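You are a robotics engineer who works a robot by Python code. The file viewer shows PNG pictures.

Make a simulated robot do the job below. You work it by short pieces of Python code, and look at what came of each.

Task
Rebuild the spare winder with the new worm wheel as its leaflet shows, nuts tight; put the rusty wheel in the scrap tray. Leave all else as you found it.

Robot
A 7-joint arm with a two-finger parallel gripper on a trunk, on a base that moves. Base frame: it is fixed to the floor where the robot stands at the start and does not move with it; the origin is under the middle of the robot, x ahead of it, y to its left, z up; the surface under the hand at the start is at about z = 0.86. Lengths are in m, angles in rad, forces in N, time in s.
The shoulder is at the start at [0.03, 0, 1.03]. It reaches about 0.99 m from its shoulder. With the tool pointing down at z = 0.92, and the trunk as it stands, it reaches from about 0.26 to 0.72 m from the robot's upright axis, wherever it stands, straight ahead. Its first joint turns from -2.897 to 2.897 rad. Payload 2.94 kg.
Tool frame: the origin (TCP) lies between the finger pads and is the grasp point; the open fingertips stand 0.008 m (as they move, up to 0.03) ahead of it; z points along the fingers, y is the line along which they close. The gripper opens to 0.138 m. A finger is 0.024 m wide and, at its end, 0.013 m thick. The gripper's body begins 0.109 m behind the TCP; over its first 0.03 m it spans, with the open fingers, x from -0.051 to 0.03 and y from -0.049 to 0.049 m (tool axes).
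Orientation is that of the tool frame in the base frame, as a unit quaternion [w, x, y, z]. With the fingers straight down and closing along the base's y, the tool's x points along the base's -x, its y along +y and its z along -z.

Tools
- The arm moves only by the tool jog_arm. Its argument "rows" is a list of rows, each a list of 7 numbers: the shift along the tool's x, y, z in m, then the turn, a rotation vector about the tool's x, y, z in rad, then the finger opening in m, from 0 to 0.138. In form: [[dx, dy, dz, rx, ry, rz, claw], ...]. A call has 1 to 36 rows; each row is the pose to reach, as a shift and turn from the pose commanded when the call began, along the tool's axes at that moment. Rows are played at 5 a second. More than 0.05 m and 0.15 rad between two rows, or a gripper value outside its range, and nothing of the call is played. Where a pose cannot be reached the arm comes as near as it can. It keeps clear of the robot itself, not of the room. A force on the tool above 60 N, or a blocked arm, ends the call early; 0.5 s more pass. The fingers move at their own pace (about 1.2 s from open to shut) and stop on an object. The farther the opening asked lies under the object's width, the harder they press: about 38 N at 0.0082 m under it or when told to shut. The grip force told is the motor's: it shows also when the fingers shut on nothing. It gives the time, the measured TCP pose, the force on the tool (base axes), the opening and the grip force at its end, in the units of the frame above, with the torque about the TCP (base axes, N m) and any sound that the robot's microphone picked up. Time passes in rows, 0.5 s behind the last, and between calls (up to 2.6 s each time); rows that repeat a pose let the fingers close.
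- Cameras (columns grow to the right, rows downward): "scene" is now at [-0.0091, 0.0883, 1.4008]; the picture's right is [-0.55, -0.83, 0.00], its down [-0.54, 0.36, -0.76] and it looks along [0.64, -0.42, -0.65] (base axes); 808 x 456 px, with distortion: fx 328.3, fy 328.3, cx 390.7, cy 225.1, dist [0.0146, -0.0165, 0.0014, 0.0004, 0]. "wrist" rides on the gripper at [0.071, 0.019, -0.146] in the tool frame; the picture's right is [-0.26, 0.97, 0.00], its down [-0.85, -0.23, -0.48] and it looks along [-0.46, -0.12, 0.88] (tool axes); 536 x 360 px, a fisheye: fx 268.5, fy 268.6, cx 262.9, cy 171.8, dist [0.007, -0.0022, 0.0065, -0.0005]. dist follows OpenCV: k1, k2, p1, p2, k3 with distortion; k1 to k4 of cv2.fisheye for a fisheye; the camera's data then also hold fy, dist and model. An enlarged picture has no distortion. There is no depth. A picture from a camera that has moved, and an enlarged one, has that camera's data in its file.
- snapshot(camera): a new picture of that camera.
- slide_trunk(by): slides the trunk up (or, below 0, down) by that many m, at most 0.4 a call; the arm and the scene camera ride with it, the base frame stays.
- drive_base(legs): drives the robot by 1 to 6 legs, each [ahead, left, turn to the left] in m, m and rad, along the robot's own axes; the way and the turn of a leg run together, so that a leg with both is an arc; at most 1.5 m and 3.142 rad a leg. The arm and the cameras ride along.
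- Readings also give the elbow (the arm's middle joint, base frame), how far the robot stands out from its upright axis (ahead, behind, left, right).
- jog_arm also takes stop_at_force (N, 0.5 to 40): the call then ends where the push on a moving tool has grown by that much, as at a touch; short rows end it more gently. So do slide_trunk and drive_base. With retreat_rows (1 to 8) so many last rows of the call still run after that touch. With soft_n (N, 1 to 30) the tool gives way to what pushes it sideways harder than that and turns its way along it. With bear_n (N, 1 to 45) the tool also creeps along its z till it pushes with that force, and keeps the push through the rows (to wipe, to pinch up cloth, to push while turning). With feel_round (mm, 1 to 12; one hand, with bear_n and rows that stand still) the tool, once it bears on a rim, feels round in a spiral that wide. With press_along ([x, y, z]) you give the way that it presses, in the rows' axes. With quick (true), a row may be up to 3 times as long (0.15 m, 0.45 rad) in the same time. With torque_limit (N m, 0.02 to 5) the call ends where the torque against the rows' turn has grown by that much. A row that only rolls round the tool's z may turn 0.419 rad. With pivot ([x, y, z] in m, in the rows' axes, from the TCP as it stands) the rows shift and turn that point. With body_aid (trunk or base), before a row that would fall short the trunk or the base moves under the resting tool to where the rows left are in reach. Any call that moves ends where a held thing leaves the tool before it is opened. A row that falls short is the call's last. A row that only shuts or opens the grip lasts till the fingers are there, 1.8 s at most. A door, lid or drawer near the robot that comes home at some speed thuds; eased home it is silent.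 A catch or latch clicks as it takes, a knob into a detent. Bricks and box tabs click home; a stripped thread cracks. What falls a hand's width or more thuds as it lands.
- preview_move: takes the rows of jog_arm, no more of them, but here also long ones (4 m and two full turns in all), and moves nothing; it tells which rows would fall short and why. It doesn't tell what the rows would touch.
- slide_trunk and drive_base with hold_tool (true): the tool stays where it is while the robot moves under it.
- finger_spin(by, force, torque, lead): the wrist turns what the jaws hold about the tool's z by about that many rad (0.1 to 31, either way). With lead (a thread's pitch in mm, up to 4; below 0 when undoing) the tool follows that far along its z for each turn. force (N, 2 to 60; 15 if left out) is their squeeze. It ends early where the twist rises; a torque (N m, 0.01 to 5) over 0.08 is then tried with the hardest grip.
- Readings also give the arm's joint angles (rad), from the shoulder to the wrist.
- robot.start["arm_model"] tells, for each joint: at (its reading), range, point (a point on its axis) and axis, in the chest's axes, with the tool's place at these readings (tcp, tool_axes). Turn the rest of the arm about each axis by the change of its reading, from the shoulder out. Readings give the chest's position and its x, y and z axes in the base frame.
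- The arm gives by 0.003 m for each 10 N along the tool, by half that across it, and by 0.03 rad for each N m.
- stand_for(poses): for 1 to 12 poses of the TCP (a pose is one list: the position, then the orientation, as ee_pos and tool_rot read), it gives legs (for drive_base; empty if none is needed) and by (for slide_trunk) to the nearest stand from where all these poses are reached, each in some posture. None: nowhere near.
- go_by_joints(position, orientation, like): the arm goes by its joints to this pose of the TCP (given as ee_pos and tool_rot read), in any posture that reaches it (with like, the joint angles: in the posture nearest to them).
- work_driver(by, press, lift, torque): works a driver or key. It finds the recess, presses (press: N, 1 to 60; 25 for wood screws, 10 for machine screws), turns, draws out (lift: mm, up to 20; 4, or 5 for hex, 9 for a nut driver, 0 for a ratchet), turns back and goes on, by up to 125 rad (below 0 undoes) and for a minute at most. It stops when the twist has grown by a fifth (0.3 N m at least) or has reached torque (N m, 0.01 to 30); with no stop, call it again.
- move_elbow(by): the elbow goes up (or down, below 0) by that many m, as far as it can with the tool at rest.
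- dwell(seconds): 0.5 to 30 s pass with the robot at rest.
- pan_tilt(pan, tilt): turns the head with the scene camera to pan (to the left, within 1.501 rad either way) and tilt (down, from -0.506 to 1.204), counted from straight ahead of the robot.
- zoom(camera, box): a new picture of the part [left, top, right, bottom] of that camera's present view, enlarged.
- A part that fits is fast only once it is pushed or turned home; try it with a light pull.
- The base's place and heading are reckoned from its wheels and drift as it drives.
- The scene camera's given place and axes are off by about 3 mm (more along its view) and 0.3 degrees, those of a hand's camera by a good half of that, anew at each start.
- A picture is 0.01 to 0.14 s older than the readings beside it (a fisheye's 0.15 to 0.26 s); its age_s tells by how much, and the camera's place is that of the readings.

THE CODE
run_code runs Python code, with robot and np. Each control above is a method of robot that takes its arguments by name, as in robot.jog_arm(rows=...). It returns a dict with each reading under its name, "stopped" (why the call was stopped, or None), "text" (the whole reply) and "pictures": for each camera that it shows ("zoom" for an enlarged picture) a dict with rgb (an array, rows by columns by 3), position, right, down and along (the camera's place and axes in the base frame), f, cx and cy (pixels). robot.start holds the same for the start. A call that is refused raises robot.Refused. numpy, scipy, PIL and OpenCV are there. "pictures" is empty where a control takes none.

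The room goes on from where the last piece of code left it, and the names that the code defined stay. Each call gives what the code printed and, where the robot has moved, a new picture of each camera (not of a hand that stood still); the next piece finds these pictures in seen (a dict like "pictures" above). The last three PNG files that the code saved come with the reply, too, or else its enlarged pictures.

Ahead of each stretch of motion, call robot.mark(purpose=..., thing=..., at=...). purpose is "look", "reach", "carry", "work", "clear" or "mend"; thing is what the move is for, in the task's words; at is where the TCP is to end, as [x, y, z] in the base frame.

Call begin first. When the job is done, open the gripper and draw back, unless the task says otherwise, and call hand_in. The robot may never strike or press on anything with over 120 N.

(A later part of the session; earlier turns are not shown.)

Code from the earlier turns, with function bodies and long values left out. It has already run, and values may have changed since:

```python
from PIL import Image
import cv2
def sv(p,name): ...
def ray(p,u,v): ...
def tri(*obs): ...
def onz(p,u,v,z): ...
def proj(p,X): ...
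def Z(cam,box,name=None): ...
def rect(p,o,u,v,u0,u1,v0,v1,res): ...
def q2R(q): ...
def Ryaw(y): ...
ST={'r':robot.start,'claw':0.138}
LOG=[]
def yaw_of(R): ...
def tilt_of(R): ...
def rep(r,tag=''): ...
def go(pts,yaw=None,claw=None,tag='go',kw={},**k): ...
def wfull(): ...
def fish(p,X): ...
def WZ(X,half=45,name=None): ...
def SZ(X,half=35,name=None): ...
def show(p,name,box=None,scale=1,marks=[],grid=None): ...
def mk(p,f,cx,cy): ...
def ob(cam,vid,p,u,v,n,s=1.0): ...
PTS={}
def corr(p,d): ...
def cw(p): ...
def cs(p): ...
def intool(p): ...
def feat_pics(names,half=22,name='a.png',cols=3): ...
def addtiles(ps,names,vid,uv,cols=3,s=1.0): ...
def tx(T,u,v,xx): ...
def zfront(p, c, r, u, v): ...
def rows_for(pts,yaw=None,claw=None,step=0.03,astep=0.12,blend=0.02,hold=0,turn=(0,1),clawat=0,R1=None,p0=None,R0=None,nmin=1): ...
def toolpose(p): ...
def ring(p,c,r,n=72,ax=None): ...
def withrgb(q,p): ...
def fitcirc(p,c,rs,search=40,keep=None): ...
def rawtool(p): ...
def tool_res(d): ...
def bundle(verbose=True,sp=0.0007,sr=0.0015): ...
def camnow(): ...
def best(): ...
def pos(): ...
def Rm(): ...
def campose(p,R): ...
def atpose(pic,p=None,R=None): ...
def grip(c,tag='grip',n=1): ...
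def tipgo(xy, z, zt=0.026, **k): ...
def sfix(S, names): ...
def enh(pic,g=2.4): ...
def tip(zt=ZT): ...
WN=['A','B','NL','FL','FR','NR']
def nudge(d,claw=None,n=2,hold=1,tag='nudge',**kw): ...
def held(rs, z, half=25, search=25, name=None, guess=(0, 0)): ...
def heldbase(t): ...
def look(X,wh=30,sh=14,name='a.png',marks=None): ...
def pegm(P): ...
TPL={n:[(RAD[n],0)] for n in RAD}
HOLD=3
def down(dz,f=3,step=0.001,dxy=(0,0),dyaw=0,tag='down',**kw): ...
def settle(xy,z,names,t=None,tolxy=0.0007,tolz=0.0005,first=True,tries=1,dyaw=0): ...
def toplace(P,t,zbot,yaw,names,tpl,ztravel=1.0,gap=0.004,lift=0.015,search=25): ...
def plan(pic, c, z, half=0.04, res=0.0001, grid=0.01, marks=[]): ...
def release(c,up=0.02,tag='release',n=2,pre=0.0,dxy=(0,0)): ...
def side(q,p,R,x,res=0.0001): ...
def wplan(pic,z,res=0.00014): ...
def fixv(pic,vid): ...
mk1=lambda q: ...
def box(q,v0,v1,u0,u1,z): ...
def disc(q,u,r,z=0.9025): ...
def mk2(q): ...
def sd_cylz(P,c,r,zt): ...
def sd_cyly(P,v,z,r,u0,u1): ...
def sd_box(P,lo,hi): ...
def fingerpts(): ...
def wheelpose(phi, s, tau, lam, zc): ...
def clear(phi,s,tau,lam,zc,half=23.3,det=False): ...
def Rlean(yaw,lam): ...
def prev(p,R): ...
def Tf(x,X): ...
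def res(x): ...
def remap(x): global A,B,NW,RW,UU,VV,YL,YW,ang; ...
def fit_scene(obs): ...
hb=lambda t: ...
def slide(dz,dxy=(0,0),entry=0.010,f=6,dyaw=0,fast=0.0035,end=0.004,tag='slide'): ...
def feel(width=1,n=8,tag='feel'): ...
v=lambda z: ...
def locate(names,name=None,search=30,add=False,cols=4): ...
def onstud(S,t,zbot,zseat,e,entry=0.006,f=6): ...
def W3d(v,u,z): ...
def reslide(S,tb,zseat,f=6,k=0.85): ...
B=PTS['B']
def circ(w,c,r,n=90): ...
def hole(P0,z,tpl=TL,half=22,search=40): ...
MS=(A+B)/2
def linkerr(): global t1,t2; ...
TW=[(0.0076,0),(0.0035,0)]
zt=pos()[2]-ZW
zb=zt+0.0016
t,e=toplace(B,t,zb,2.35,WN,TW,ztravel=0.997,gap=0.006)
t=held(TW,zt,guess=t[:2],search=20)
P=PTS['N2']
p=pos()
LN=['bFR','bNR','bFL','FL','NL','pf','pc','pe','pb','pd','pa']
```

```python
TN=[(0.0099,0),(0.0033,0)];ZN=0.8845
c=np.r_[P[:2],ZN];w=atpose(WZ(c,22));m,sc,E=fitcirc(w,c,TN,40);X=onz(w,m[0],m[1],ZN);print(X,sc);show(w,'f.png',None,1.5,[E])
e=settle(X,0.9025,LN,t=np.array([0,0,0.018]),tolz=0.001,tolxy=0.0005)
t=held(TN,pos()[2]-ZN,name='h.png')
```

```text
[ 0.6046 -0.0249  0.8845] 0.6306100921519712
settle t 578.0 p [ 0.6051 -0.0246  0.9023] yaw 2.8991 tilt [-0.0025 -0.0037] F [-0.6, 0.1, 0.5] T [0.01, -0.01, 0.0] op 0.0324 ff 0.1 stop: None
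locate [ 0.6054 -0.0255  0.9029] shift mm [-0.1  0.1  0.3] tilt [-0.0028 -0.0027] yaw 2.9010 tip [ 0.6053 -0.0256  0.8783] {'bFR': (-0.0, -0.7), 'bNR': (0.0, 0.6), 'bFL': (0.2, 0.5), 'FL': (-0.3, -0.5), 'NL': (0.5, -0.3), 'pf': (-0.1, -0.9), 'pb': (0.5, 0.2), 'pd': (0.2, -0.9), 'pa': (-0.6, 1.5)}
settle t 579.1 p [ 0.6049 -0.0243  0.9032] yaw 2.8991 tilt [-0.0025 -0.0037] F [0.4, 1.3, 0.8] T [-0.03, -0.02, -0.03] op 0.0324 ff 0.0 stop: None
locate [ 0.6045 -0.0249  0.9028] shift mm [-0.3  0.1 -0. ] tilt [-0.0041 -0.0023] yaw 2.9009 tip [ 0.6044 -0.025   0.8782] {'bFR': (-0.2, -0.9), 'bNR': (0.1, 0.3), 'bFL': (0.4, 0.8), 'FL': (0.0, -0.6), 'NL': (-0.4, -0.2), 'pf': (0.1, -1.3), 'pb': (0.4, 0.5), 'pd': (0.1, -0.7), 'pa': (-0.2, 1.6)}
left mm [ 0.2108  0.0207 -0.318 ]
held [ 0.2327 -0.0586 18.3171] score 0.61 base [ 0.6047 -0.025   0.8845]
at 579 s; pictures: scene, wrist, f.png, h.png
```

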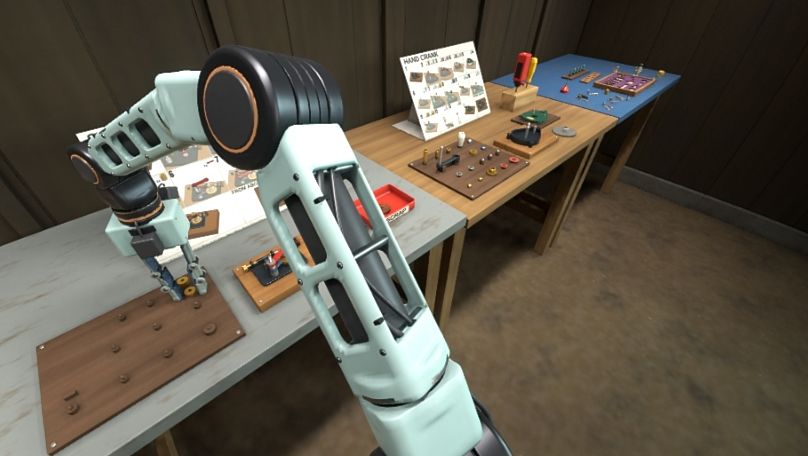

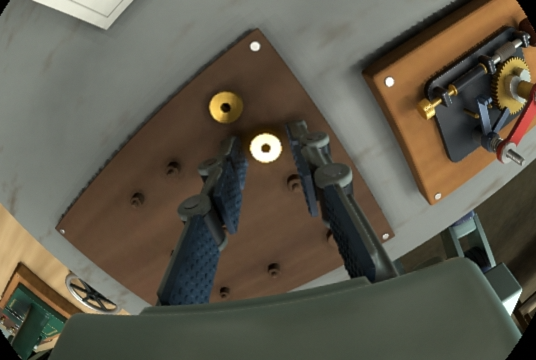

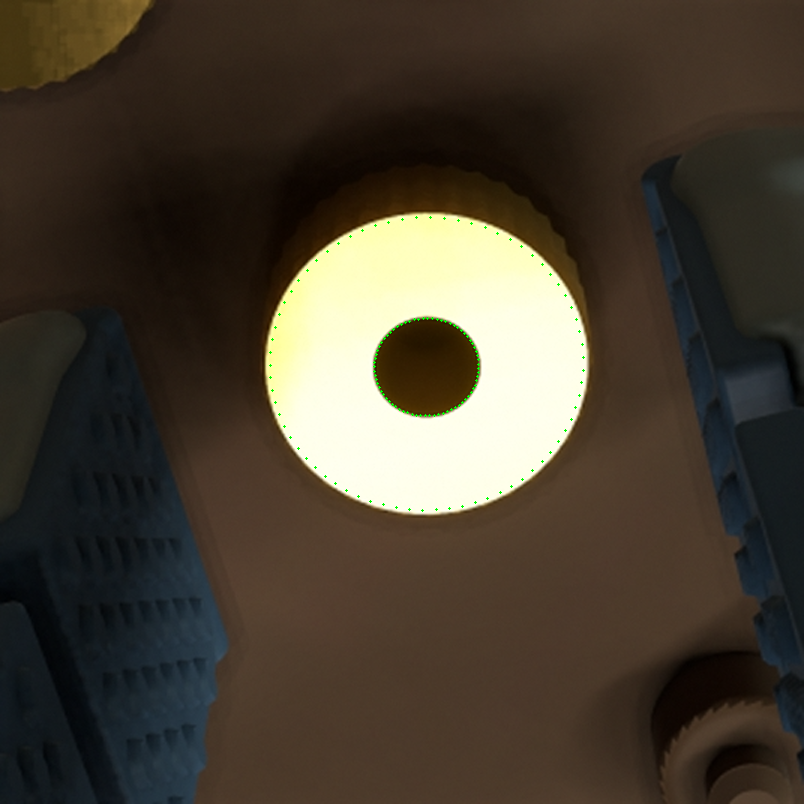

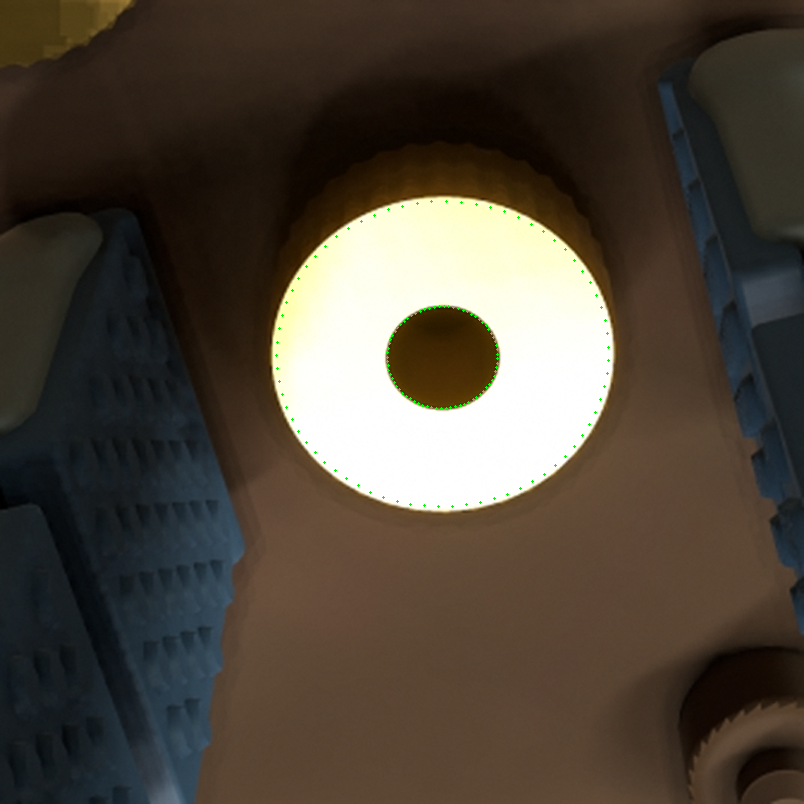

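```python
TN=[(0.0102,0),(0.0033,0)]
grip(0.013,n=3)
locate(LN);zt=pos()[2]-ZN;t=held(TN,zt);zb=zt+0.012
robot.mark(purpose='carry',thing='nut',at=[float(B[0]),float(B[1]),0.966])
t,e=toplace(B,t,zb,2.9,WN,TN,ztravel=1.003,gap=0.006)
w,s=look(B+np.array([0,0,0.003]),26,14)
print(ST['r']["joints allow a turn about the tool's z of"])
```

```text
grip t 580.3 p [ 0.6049 -0.0243  0.903 ] yaw 2.8991 tilt [-0.0025 -0.0037] F [0.5, 0.5, 0.9] T [0.01, -0.03, -0.03] op 0.021 ff 29.5 stop: None
locate [ 0.6046 -0.025   0.9026] shift mm [-0.2  0.  -0. ] tilt [-0.0043 -0.0022] yaw 2.9007 tip [ 0.6045 -0.025   0.878 ] {'bFR': (-0.2, -0.4), 'bNR': (0.2, 0.7), 'bFL': (0.3, 0.8), 'FL': (0.2, -0.2), 'NL': (-0.3, 0.1), 'pf': (0.1, -0.8), 'pe': (-0.5, -0.9), 'pb': (0.2, 1.1), 'pd': (0.1, -0.2)}
held [ 0.2325 -0.0586 18.0951] score 0.90 base [ 0.6048 -0.025   0.8845]
go t 584.3 p [ 0.5705 -0.217   0.9804] yaw 2.8991 tilt [0.0005 0.004 ] F [-1.0, 0.9, -0.4] T [0.0, 0.0, 0.01] op 0.021 ff 29.6 stop: None
locate [ 0.5719 -0.2176  0.9812] shift mm [1.5 0.2 0.3] tilt [0.0007 0.005 ] yaw 2.9016 tip [ 0.5719 -0.2175  0.9566] {'FL': (-0.5, 0.3), 'FR': (-0.1, -0.7), 'NR': (-0.1, -0.1)}
held [ 0.2395 -0.0844 18.0952] score 0.71 base [ 0.5722 -0.2175  0.9631]
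to target mm [ 0.0049  0.6657 -5.765 ]
[6.109, -0.873]
at 584 s; pictures: scene, wrist, a.png
```

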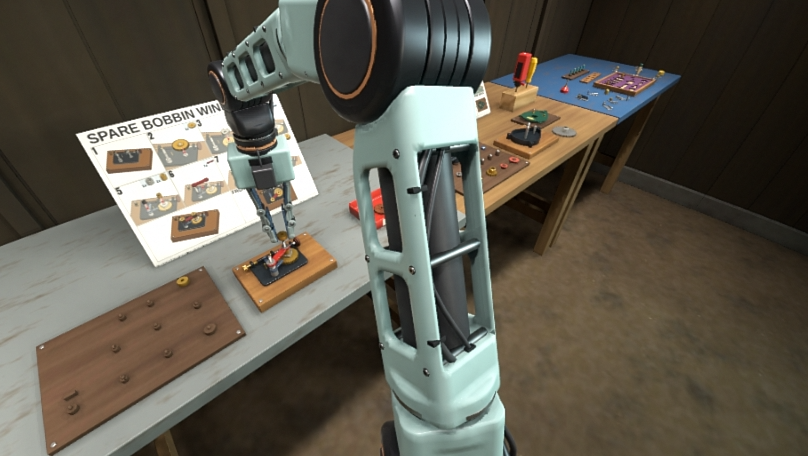

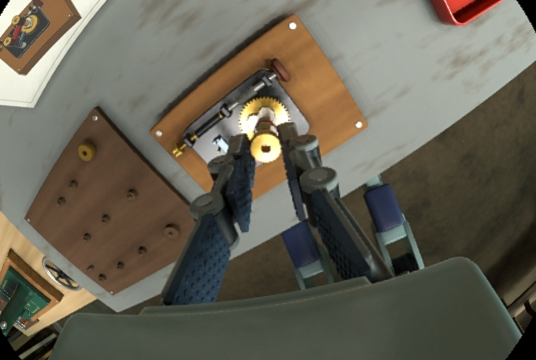

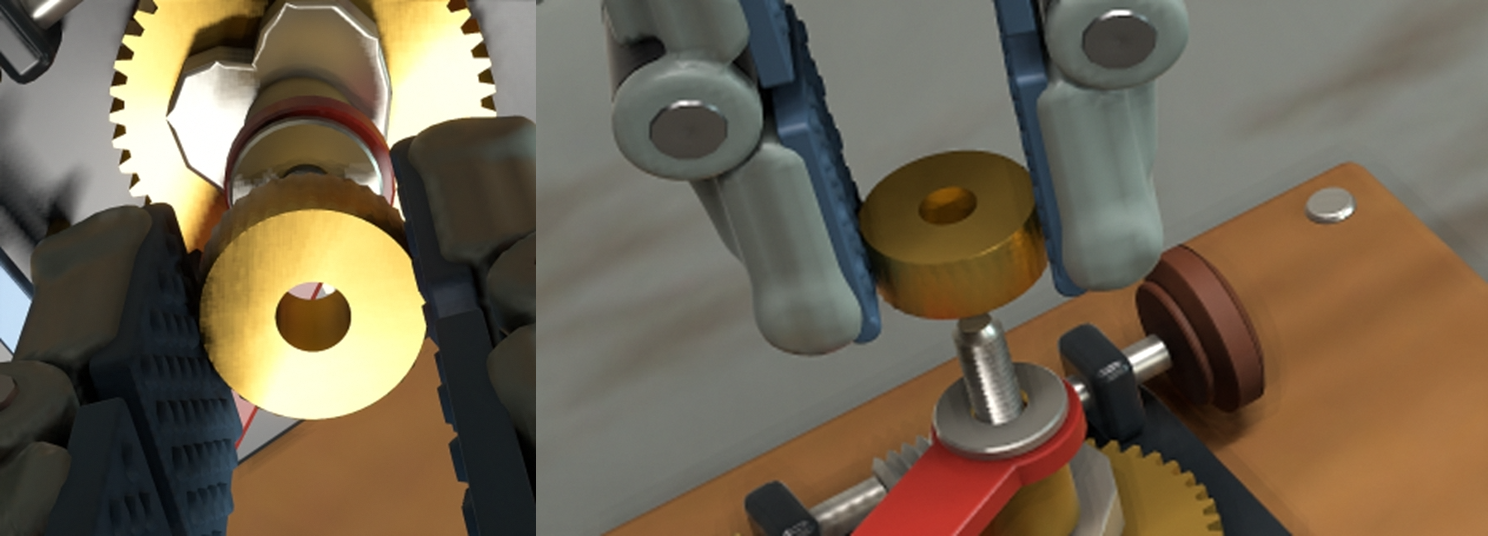

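```python
tb=np.r_[t[:2],zb]
r=down(heldbase(tb)[2]-0.933,f=3,step=0.0012,dxy=e[:2]*0.2)
locate(WN);t=held(TN,zt,guess=t[:2],search=20);tb=np.r_[t[:2],zb];h=heldbase(tb);print('bottom',h,(h-B)*1000)
w,s=look(B+np.array([0,0,-0.003]),26,14)
```

```text
down t 587.9 p [ 0.5723 -0.2161  0.9663] yaw 2.8991 tilt [0.0002 0.002 ] F [-0.4, 0.3, 0.2] T [-0.06, 0.06, 0.0] op 0.021 ff 30.1 stop: stopped in row 15: the force on the tool changed by as much as was asked; the commanded pose now lies on the row's line, as far along as the tool got
locate [ 0.5719 -0.2168  0.9657] shift mm [ 0.1 -0.4 -0.4] tilt [0.001  0.0037] yaw 2.9010 tip [ 0.5719 -0.2167  0.9411] {'B': (0.3, 0.1), 'FL': (0.3, 0.2), 'FR': (-0.5, -0.3), 'NR': (-0.4, -0.4)}
held [ 0.2429 -0.0974 18.0962] score 0.73 base [ 0.5721 -0.2167  0.9476]
bottom [ 0.5721 -0.2167  0.9356] [-0.0516  0.1235 -9.7014]
at 588 s; pictures: scene, wrist, a.png
```

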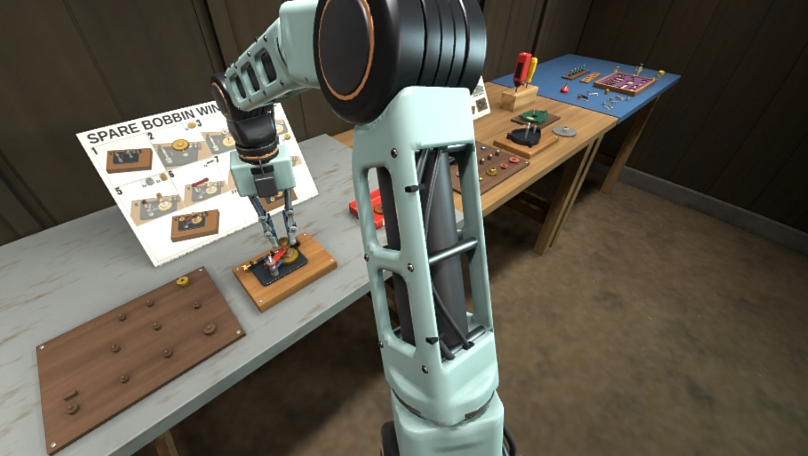

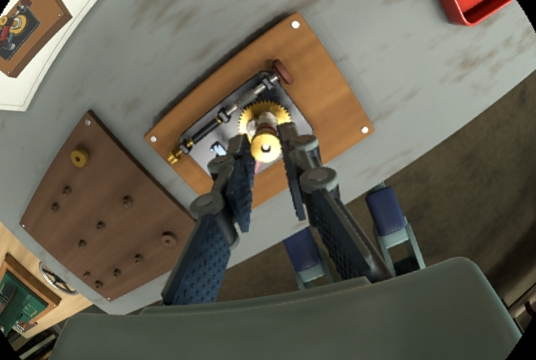

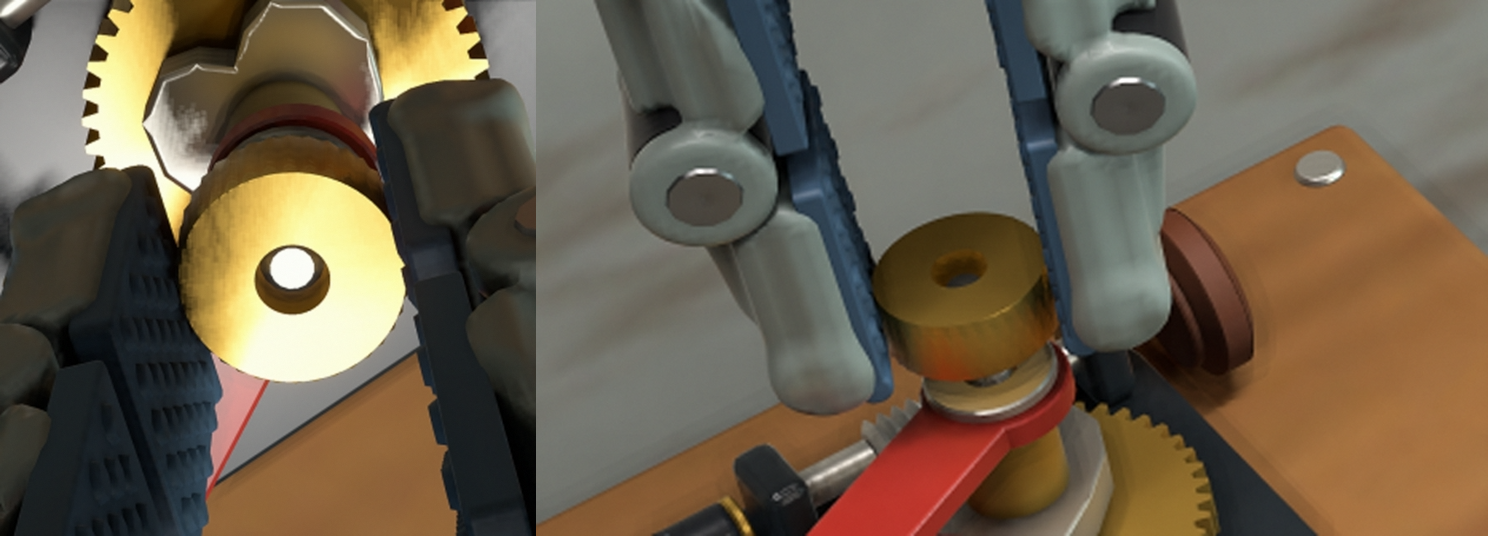

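```python
robot.mark(purpose='work',thing='nut',at=[float(B[0]),float(B[1]),0.961])
r=robot.finger_spin(by=31,lead=1,torque=0.5,force=15);rep(r,'spin');print(r['text'][r['text'].find('head pan'):]);ST['claw']=r['opening']
locate(WN)
w,s=look(B+np.array([0,0,-0.003]),26,14)
```

```text
spin t 653.4 p [ 0.5722 -0.2173  0.9623] yaw -2.5133 tilt [ 0.0107 -0.0007] F [0.2, -0.3, 0.1] T [-0.01, 0.01, 0.0] op 0.0318 ff 0.0 stop: None
head pan, tilt: [-0.583, 0.702]
fingers rolled: 24.26
strokes: 8
locate [ 0.5716 -0.2171  0.9614] shift mm [-0.2 -0.1 -0.8] tilt [ 0.0117 -0.0011] yaw -2.5122 tip [ 0.5719 -0.2172  0.9368] {'B': (-0.4, 0.1), 'NL': (0.6, -0.2), 'FL': (0.6, 0.2), 'FR': (-0.2, -0.3)}
at 653 s; pictures: scene, wrist, a.png
```

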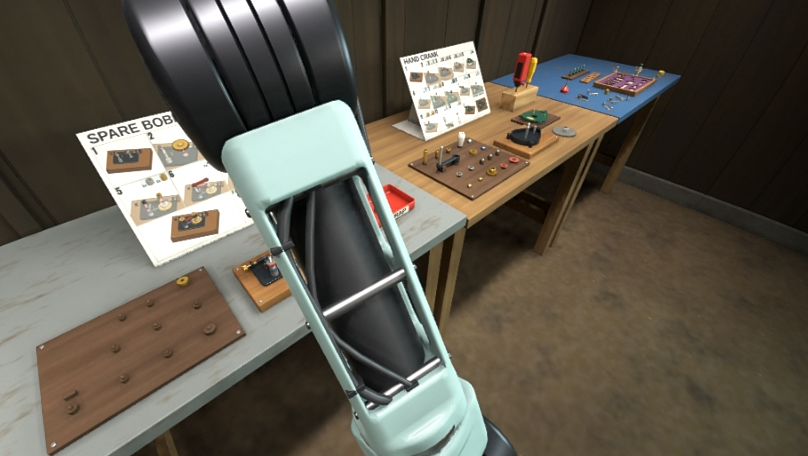

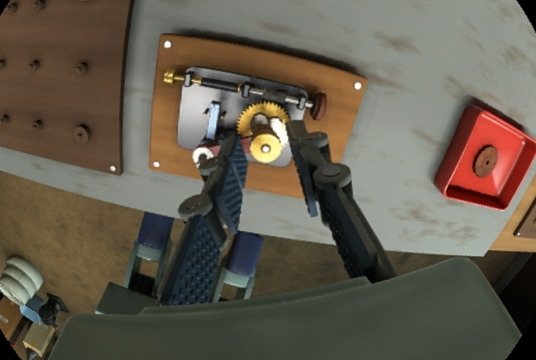

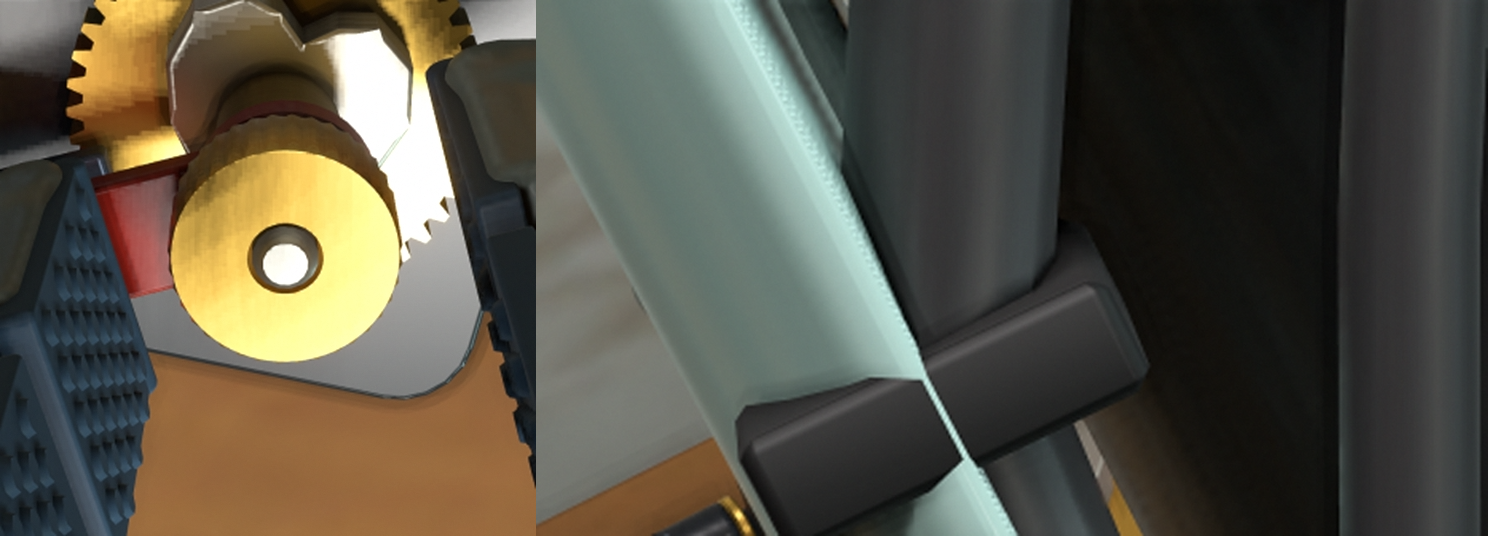

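```python
def nutz(S,z0=0.9435):
    w=atpose(WZ(S,16))
    m,sc,E=fitcirc(w,S,TPL['B'],30);XS=onz(w,m[0],m[1],S[2])
    c=np.r_[S[:2],z0];m2,sc2,E2=fitcirc(w,c,TN,40)
    zs=np.linspace(0.938,0.952,281);ds=[np.linalg.norm((onz(w,m2[0],m2[1],z)-XS)[:2]) for z in zs];i=int(np.argmin(ds))
    print('stud',(XS-S)*1000,sc,'nut top z',zs[i],'miss mm',ds[i]*1000,sc2);show(w,'n.png',None,1.5,[E,E2]);return zs[i]
nutz(B)
print(ST['r']['joint angles'],ST['r']["joints allow a turn about the tool's z of"],ST['r']['elbow'])
```

```text
stud [ 0.0172 -0.0454  0.    ] 0.7191033165248761 nut top z 0.94405 miss mm 0.007003796917771381 0.7317033088403269
Traceback (most recent call last):
  File "code141", line 8, in <module>
    print(ST['r']['joint angles'],ST['r']["joints allow a turn about the tool's z of"],ST['r']['elbow'])
                                  ~~~~~~~^^^^^^^^^^^^^^^^^^^^^^^^^^^^^^^^^^^^^^^^^^^^^
KeyError: "joints allow a turn about the tool's z of"
at 653 s; pictures: n.png
```

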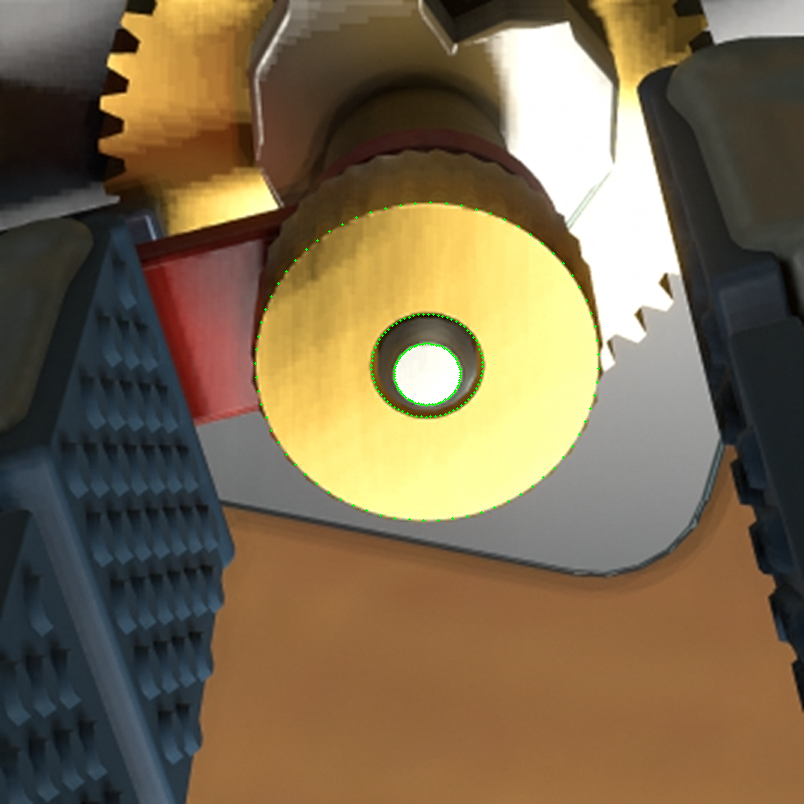

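```python
r=robot.finger_spin(by=12,lead=1,torque=0.5,force=15);rep(r,'spin');print(r['text']);ST['claw']=r['opening']
locate(WN);nutz(B)
w,s=look(B+np.array([0,0,-0.003]),26,14)
```

```text
spin t 704.5 p [ 0.5724 -0.2176  0.9593] yaw -1.9262 tilt [ 0.0079 -0.0043] F [0.1, -0.3, -0.5] T [0.02, 0.03, 0.0] op 0.0318 ff 0.2 stop: None
time_s: 704.5
ee_pos: [0.5724, -0.2176, 0.9593]
tool_rot: [0.004, 0.821, 0.571, 0.002]
force: [0.1, -0.3, -0.5]
mean force: [0.02, -0.08, 0.24]
ft_torque: [0.02, 0.03, 0.0]
opening: 0.0318
finger_force: 0.2
joint angles: [-0.461, 0.435, -0.62, 1.649, 0.272, 1.138, 1.693]
elbow: [0.2447, -0.1513, 1.3452]
trunk travel left (down, up): [-0.252, 0.202]
robot x, y, heading: [0.0448, -0.2075, -0.004]
stands out: [0.589, 0.283, 0.283, 0.283]
chest position: [0.0464, -0.2092, 1.0307]
chest axes: [[1.0, -0.0029, 0.0], [0.0029, 1.0, 0.0], [0.0, 0.0, 1.0]]
head pan, tilt: [-0.583, 0.702]
fingers rolled: 12.008
strokes: 5
locate [ 0.5721 -0.2167  0.9589] shift mm [ 0.   0.6 -0.5] tilt [ 0.0068 -0.0031] yaw -1.9247 tip [ 0.5723 -0.2168  0.9343] {'A': (-0.0, -0.1), 'B': (-0.4, 0.4), 'NL': (0.3, 0.2), 'FR': (0.2, -0.7), 'NR': (0.2, -0.6)}
stud [0.046  0.0199 0.    ] 0.7006114236547111 nut top z 0.94395 miss mm 0.009131129486830994 0.8007055781772985
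at 705 s; pictures: scene, wrist, n.png, a.png
```

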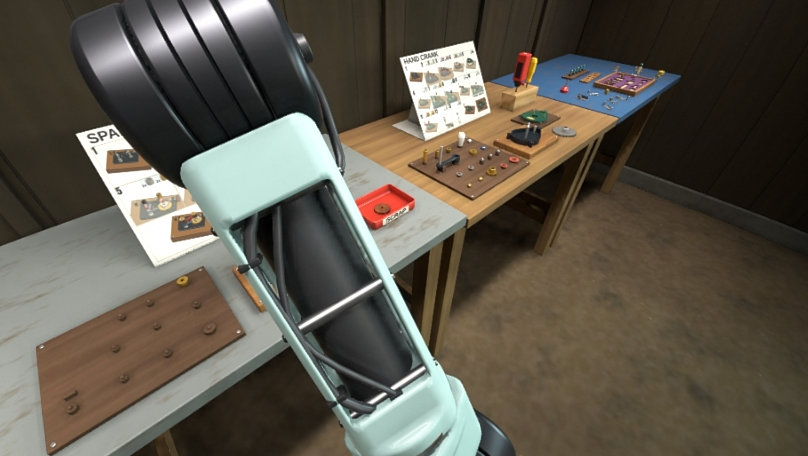

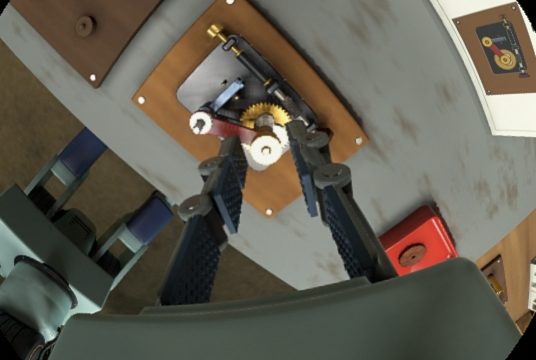

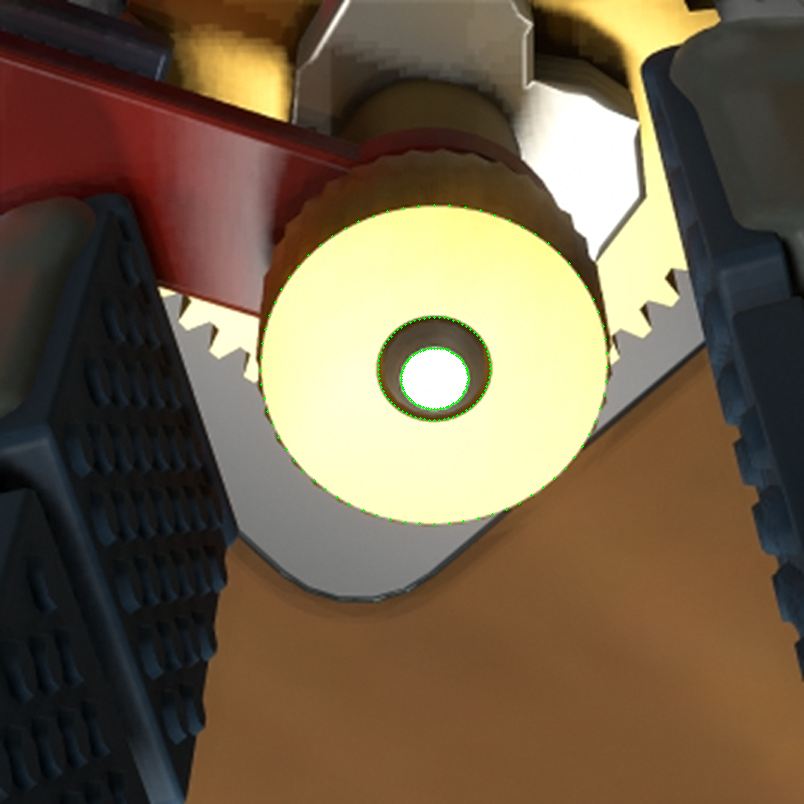

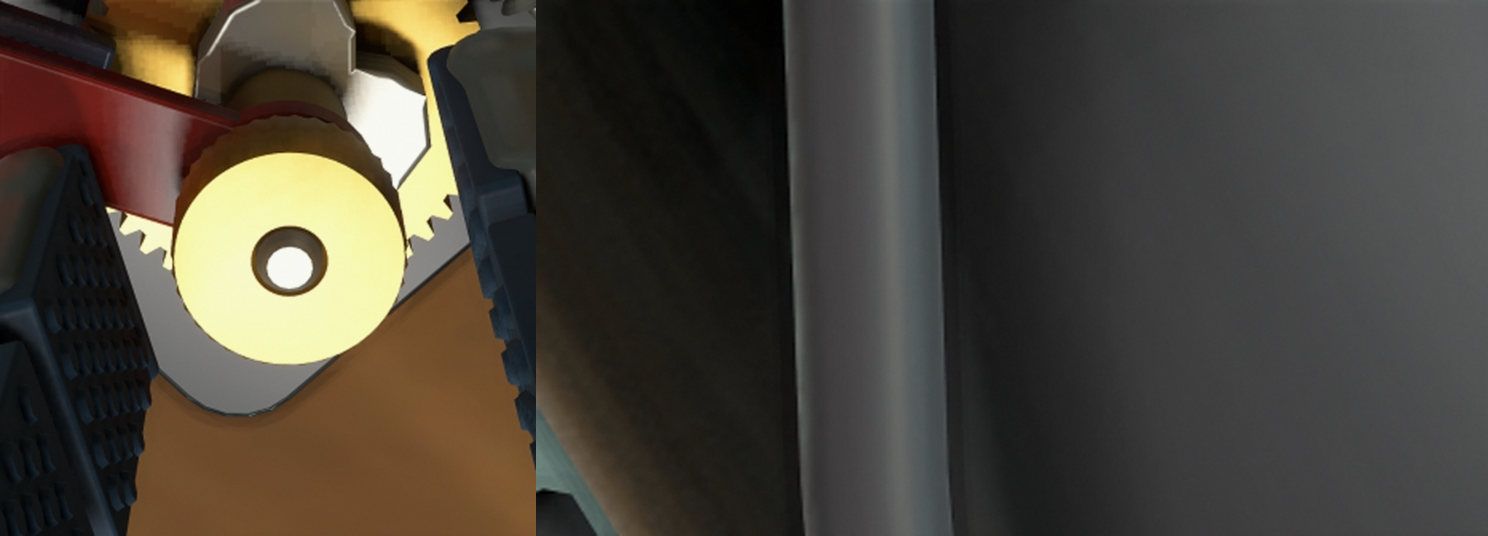

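```python
def tighten(ang=0.6,step=0.04,lim=0.4,first=True):
    rows=[]
    if first: grip(0.0,n=2)
    n=int(round(ang/step))
    rows=[[0,0,0,0,0,step*k,0.0] for k in range(1,n+1)]
    y0=yaw_of(q2R(ST['r']['tool_rot']))
    r=robot.jog_arm(rows=rows,torque_limit=lim);ST['claw']=0.0;rep(r,'tighten')
    print('turned',(y0-yaw_of(q2R(r['tool_rot']))+np.pi)%(2*np.pi)-np.pi);print(r['text'][r['text'].find('head pan'):]);return r
r=tighten()
```

```text
grip t 705.5 p [ 0.5724 -0.2176  0.9592] yaw -1.9262 tilt [ 0.0079 -0.0043] F [-0.1, 1.0, 0.6] T [0.01, 0.04, 0.0] op 0.0203 ff 37.7 stop: None
tighten t 709.7 p [ 0.5728 -0.2175  0.9592] yaw -2.5152 tilt [0.0019 0.0006] F [-0.5, 1.8, 0.2] T [-0.03, -0.01, 0.29] op 0.0203 ff 37.7 stop: None
turned 0.5889777979486572
head pan, tilt: [-0.583, 0.702]
at 710 s; pictures: scene, wrist
```

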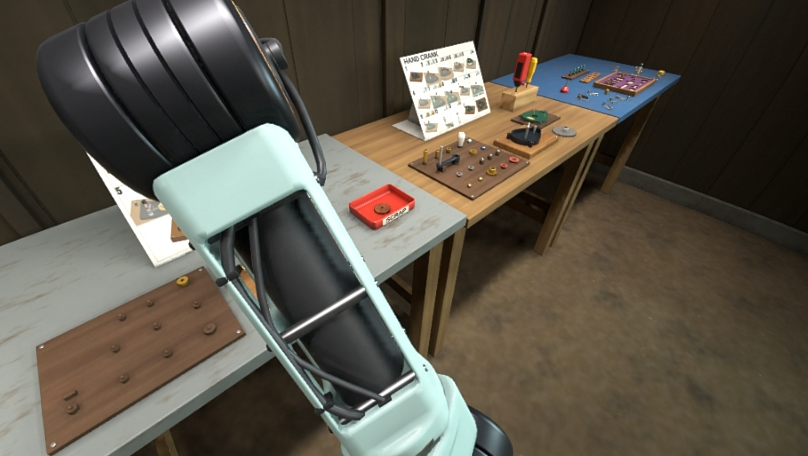

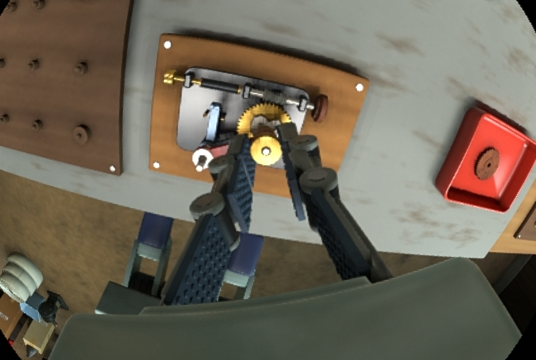

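```python
locate(WN);nutz(B)
w1=atpose(WZ(np.r_[B[:2],0.942],10))
r=tighten(ang=0.24,step=0.04,lim=0.2,first=False)
r=robot.dwell(seconds=0.5);rep(r,'dwell')
locate(WN);nutz(B)
w2=atpose(WZ(np.r_[B[:2],0.942],10))
def rect(w,z,half=0.014,n=700):
    g=np.linspace(-half,half,n);X,Y=np.meshgrid(g,g)
    Pw=np.stack([B[0]-Y,B[1]-X,np.full_like(X,z)],-1)-w['position']
    u=w['cx']+w['f']*(Pw@w['right'])/(Pw@w['along']);v=w['cy']+w['f']*(Pw@w['down'])/(Pw@w['along'])
    return cv2.remap(w['rgb'],u.astype('f4'),v.astype('f4'),cv2.INTER_CUBIC)
Image.fromarray(np.hstack([rect(w1,0.944),rect(w2,0.944)])).save('c.png')
```

```text
locate [ 0.5725 -0.2167  0.9589] shift mm [-0.   0.7 -0.8] tilt [0.0021 0.0019] yaw -2.5113 tip [ 0.5725 -0.2167  0.9343] {'A': (0.2, 0.1), 'B': (-0.8, 0.1), 'NL': (1.4, 0.5), 'FL': (-0.3, 1.0), 'FR': (-0.1, -2.1)}
stud [ 0.04   -0.0642  0.    ] 0.7200212600374074 nut top z 0.944 miss mm 0.004022936513679617 0.7228086518221546
tighten t 711.6 p [ 0.5729 -0.2162  0.9595] yaw -2.7550 tilt [0.0039 0.0008] F [0.5, -1.2, 0.2] T [-0.04, -0.02, 0.2] op 0.0209 ff 37.8 stop: None
turned 0.2398682201199609
head pan, tilt: [-0.583, 0.702]
dwell t 712.1 p [ 0.5729 -0.2162  0.9594] yaw -2.7550 tilt [0.0039 0.0008] F [0.1, 0.3, -0.7] T [-0.02, -0.02, 0.2] op 0.0209 ff 37.7 stop: None
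locate [ 0.5729 -0.2166  0.9589] shift mm [-0.3 -0.1 -0.4] tilt [0.0038 0.0009] yaw -2.7562 tip [ 0.573  -0.2166  0.9343] {'A': (0.0, -0.4), 'B': (-0.2, 0.4), 'NL': (0.3, 0.0), 'FL': (0.4, 0.1), 'FR': (-0.2, -0.4)}
stud [ 0.0443 -0.0076  0.    ] 0.7091115630421496 nut top z 0.944 miss mm 0.005123707499552864 0.6652021061666931
at 712 s; pictures: scene, wrist, n.png, c.png
```

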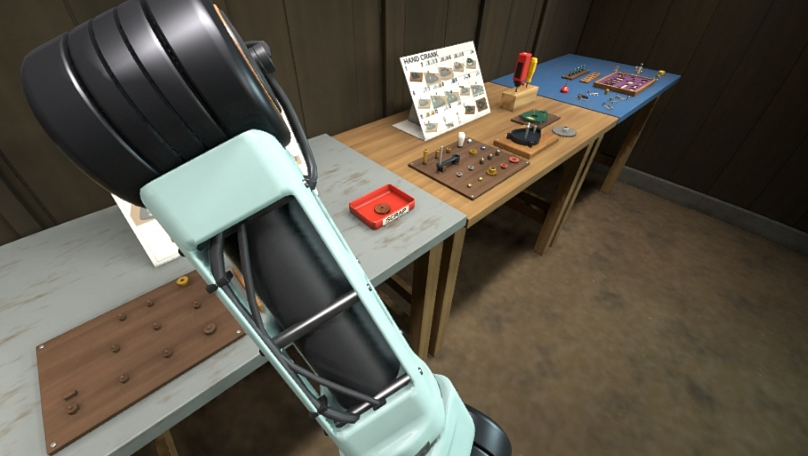

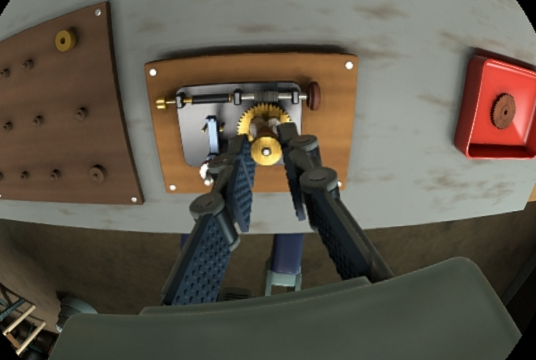

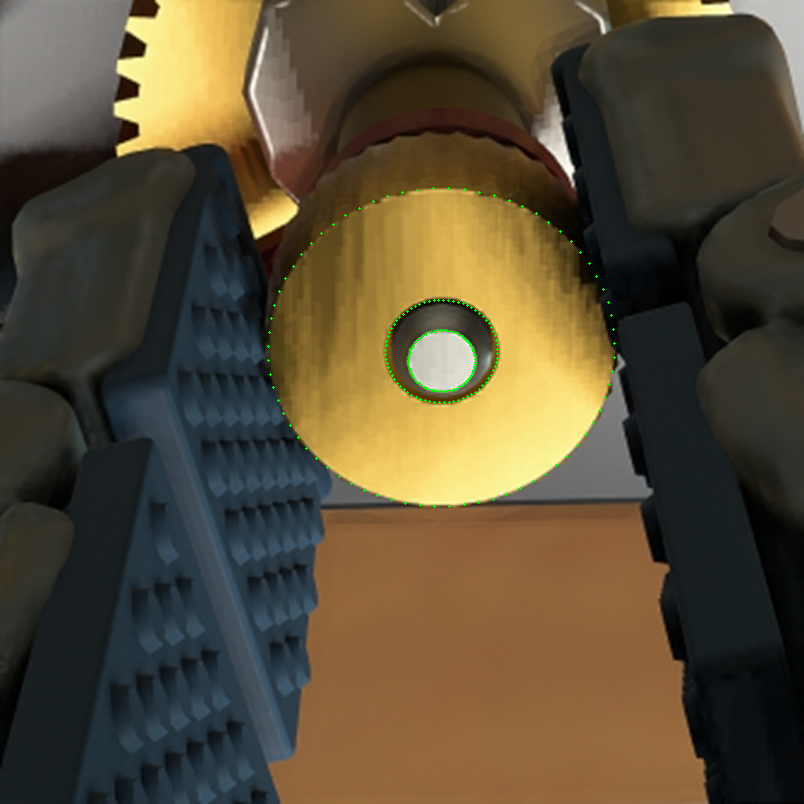

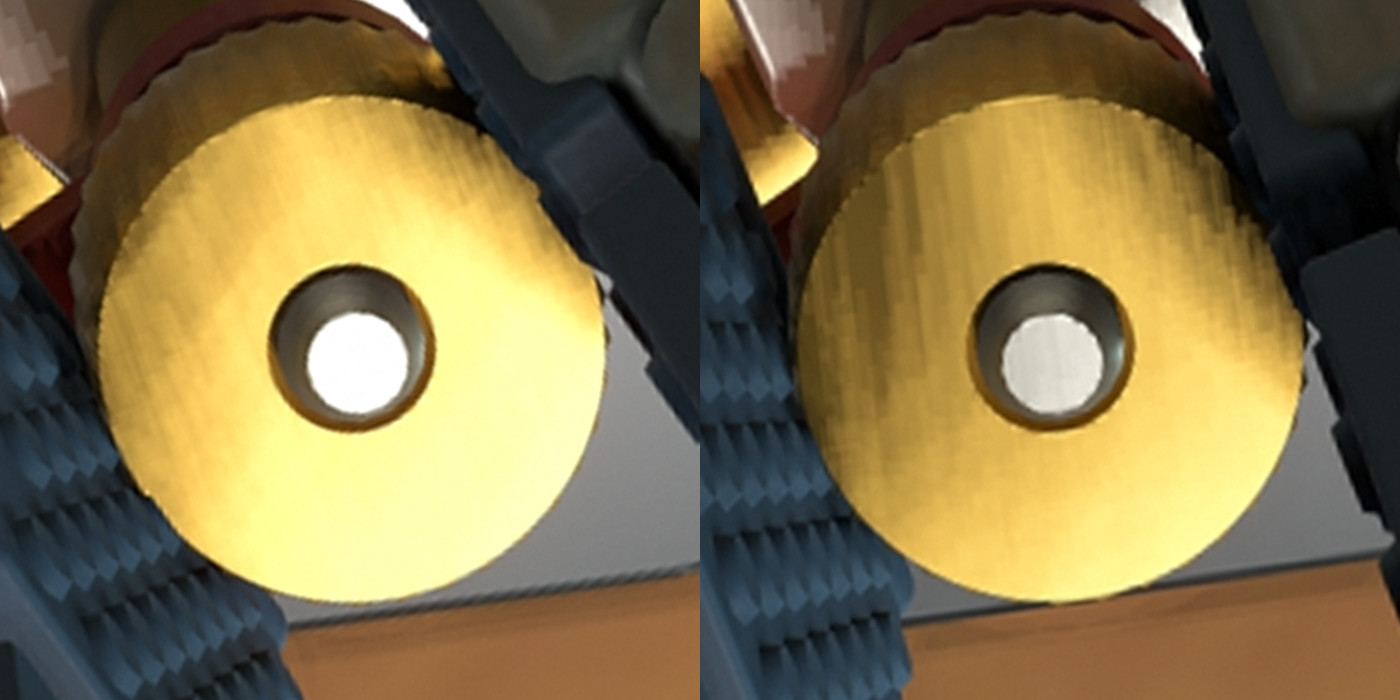

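```python
print(ST['r']['joint angles'])
P=PTS['N1'];p=pos()
print(robot.start['arm_model'].keys() if isinstance(robot.start['arm_model'],dict) else robot.start['arm_model'])
```

```text
[-0.571, 0.482, -0.784, 1.644, 0.367, 1.164, 2.452]
dict_keys(['at', 'range', 'point', 'axis', 'slides', 'tcp', 'tool_axes'])
at 712 s; pictures: none, as the robot has not moved
```

```python
robot.mark(purpose='clear',thing='nut',at=[float(B[0]),float(B[1]),0.982])
release(0.032,up=0.023,n=3)
robot.mark(purpose='reach',thing='nut',at=[float(P[0]),float(P[1]),0.9025])
p=pos()
go([[p[0],p[1],0.986],[P[0],P[1],0.965],[P[0],P[1],0.916]],yaw=-0.9,claw=0.032,turn=(0.0,0.92),hold=HOLD,step=0.027,astep=0.14)
LN=['bFR','bNR','bFL','FL','NL','pf','pc','pe','pb','pd','pa']
locate(LN,name='l.png')
w,s=look(P,35,20)
c=np.r_[P[:2],ZN];w=atpose(WZ(c,22));m,sc,E=fitcirc(w,c,TN,40);X=onz(w,m[0],m[1],ZN);print(X,sc)
print(ST['r']['joint angles'])
show(cs(SZ(MS+[0,0,-0.015],16)),'b.png',None,1.5,[]);
```

```text
release t 713.7 p [ 0.5704 -0.2171  0.9819] yaw -2.7672 tilt [ 0.0063 -0.0008] F [-0.6, -0.6, -0.1] T [0.0, -0.02, -0.02] op 0.0321 ff 0.1 stop: None
go t 718.1 p [ 0.6437 -0.0176  0.9157] yaw -0.9067 tilt [0. 0.] F [-0.4, 0.2, -0.2] T [-0.01, 0.03, -0.01] op 0.0321 ff 0.0 stop: None
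locate [ 0.6427 -0.0171  0.9159] shift mm [-0.5  0.1 -0.4] tilt [ 0.0017 -0.0009] yaw -0.9054 tip [ 0.6427 -0.0171  0.8913] {'bFR': (0.3, 0.9), 'bNR': (0.2, -0.1), 'NL': (0.6, 0.8), 'pf': (1.1, 0.1), 'pc': (0.3, -0.0), 'pb': (-1.3, -0.9), 'pa': (-0.5, -1.0)}
[ 0.642  -0.0168  0.8845] 0.6386668428319514
[-0.503, 0.721, -0.295, 1.239, 0.208, 1.211, 1.108]
at 718 s; pictures: scene, wrist, l.png, a.png, b.png
```

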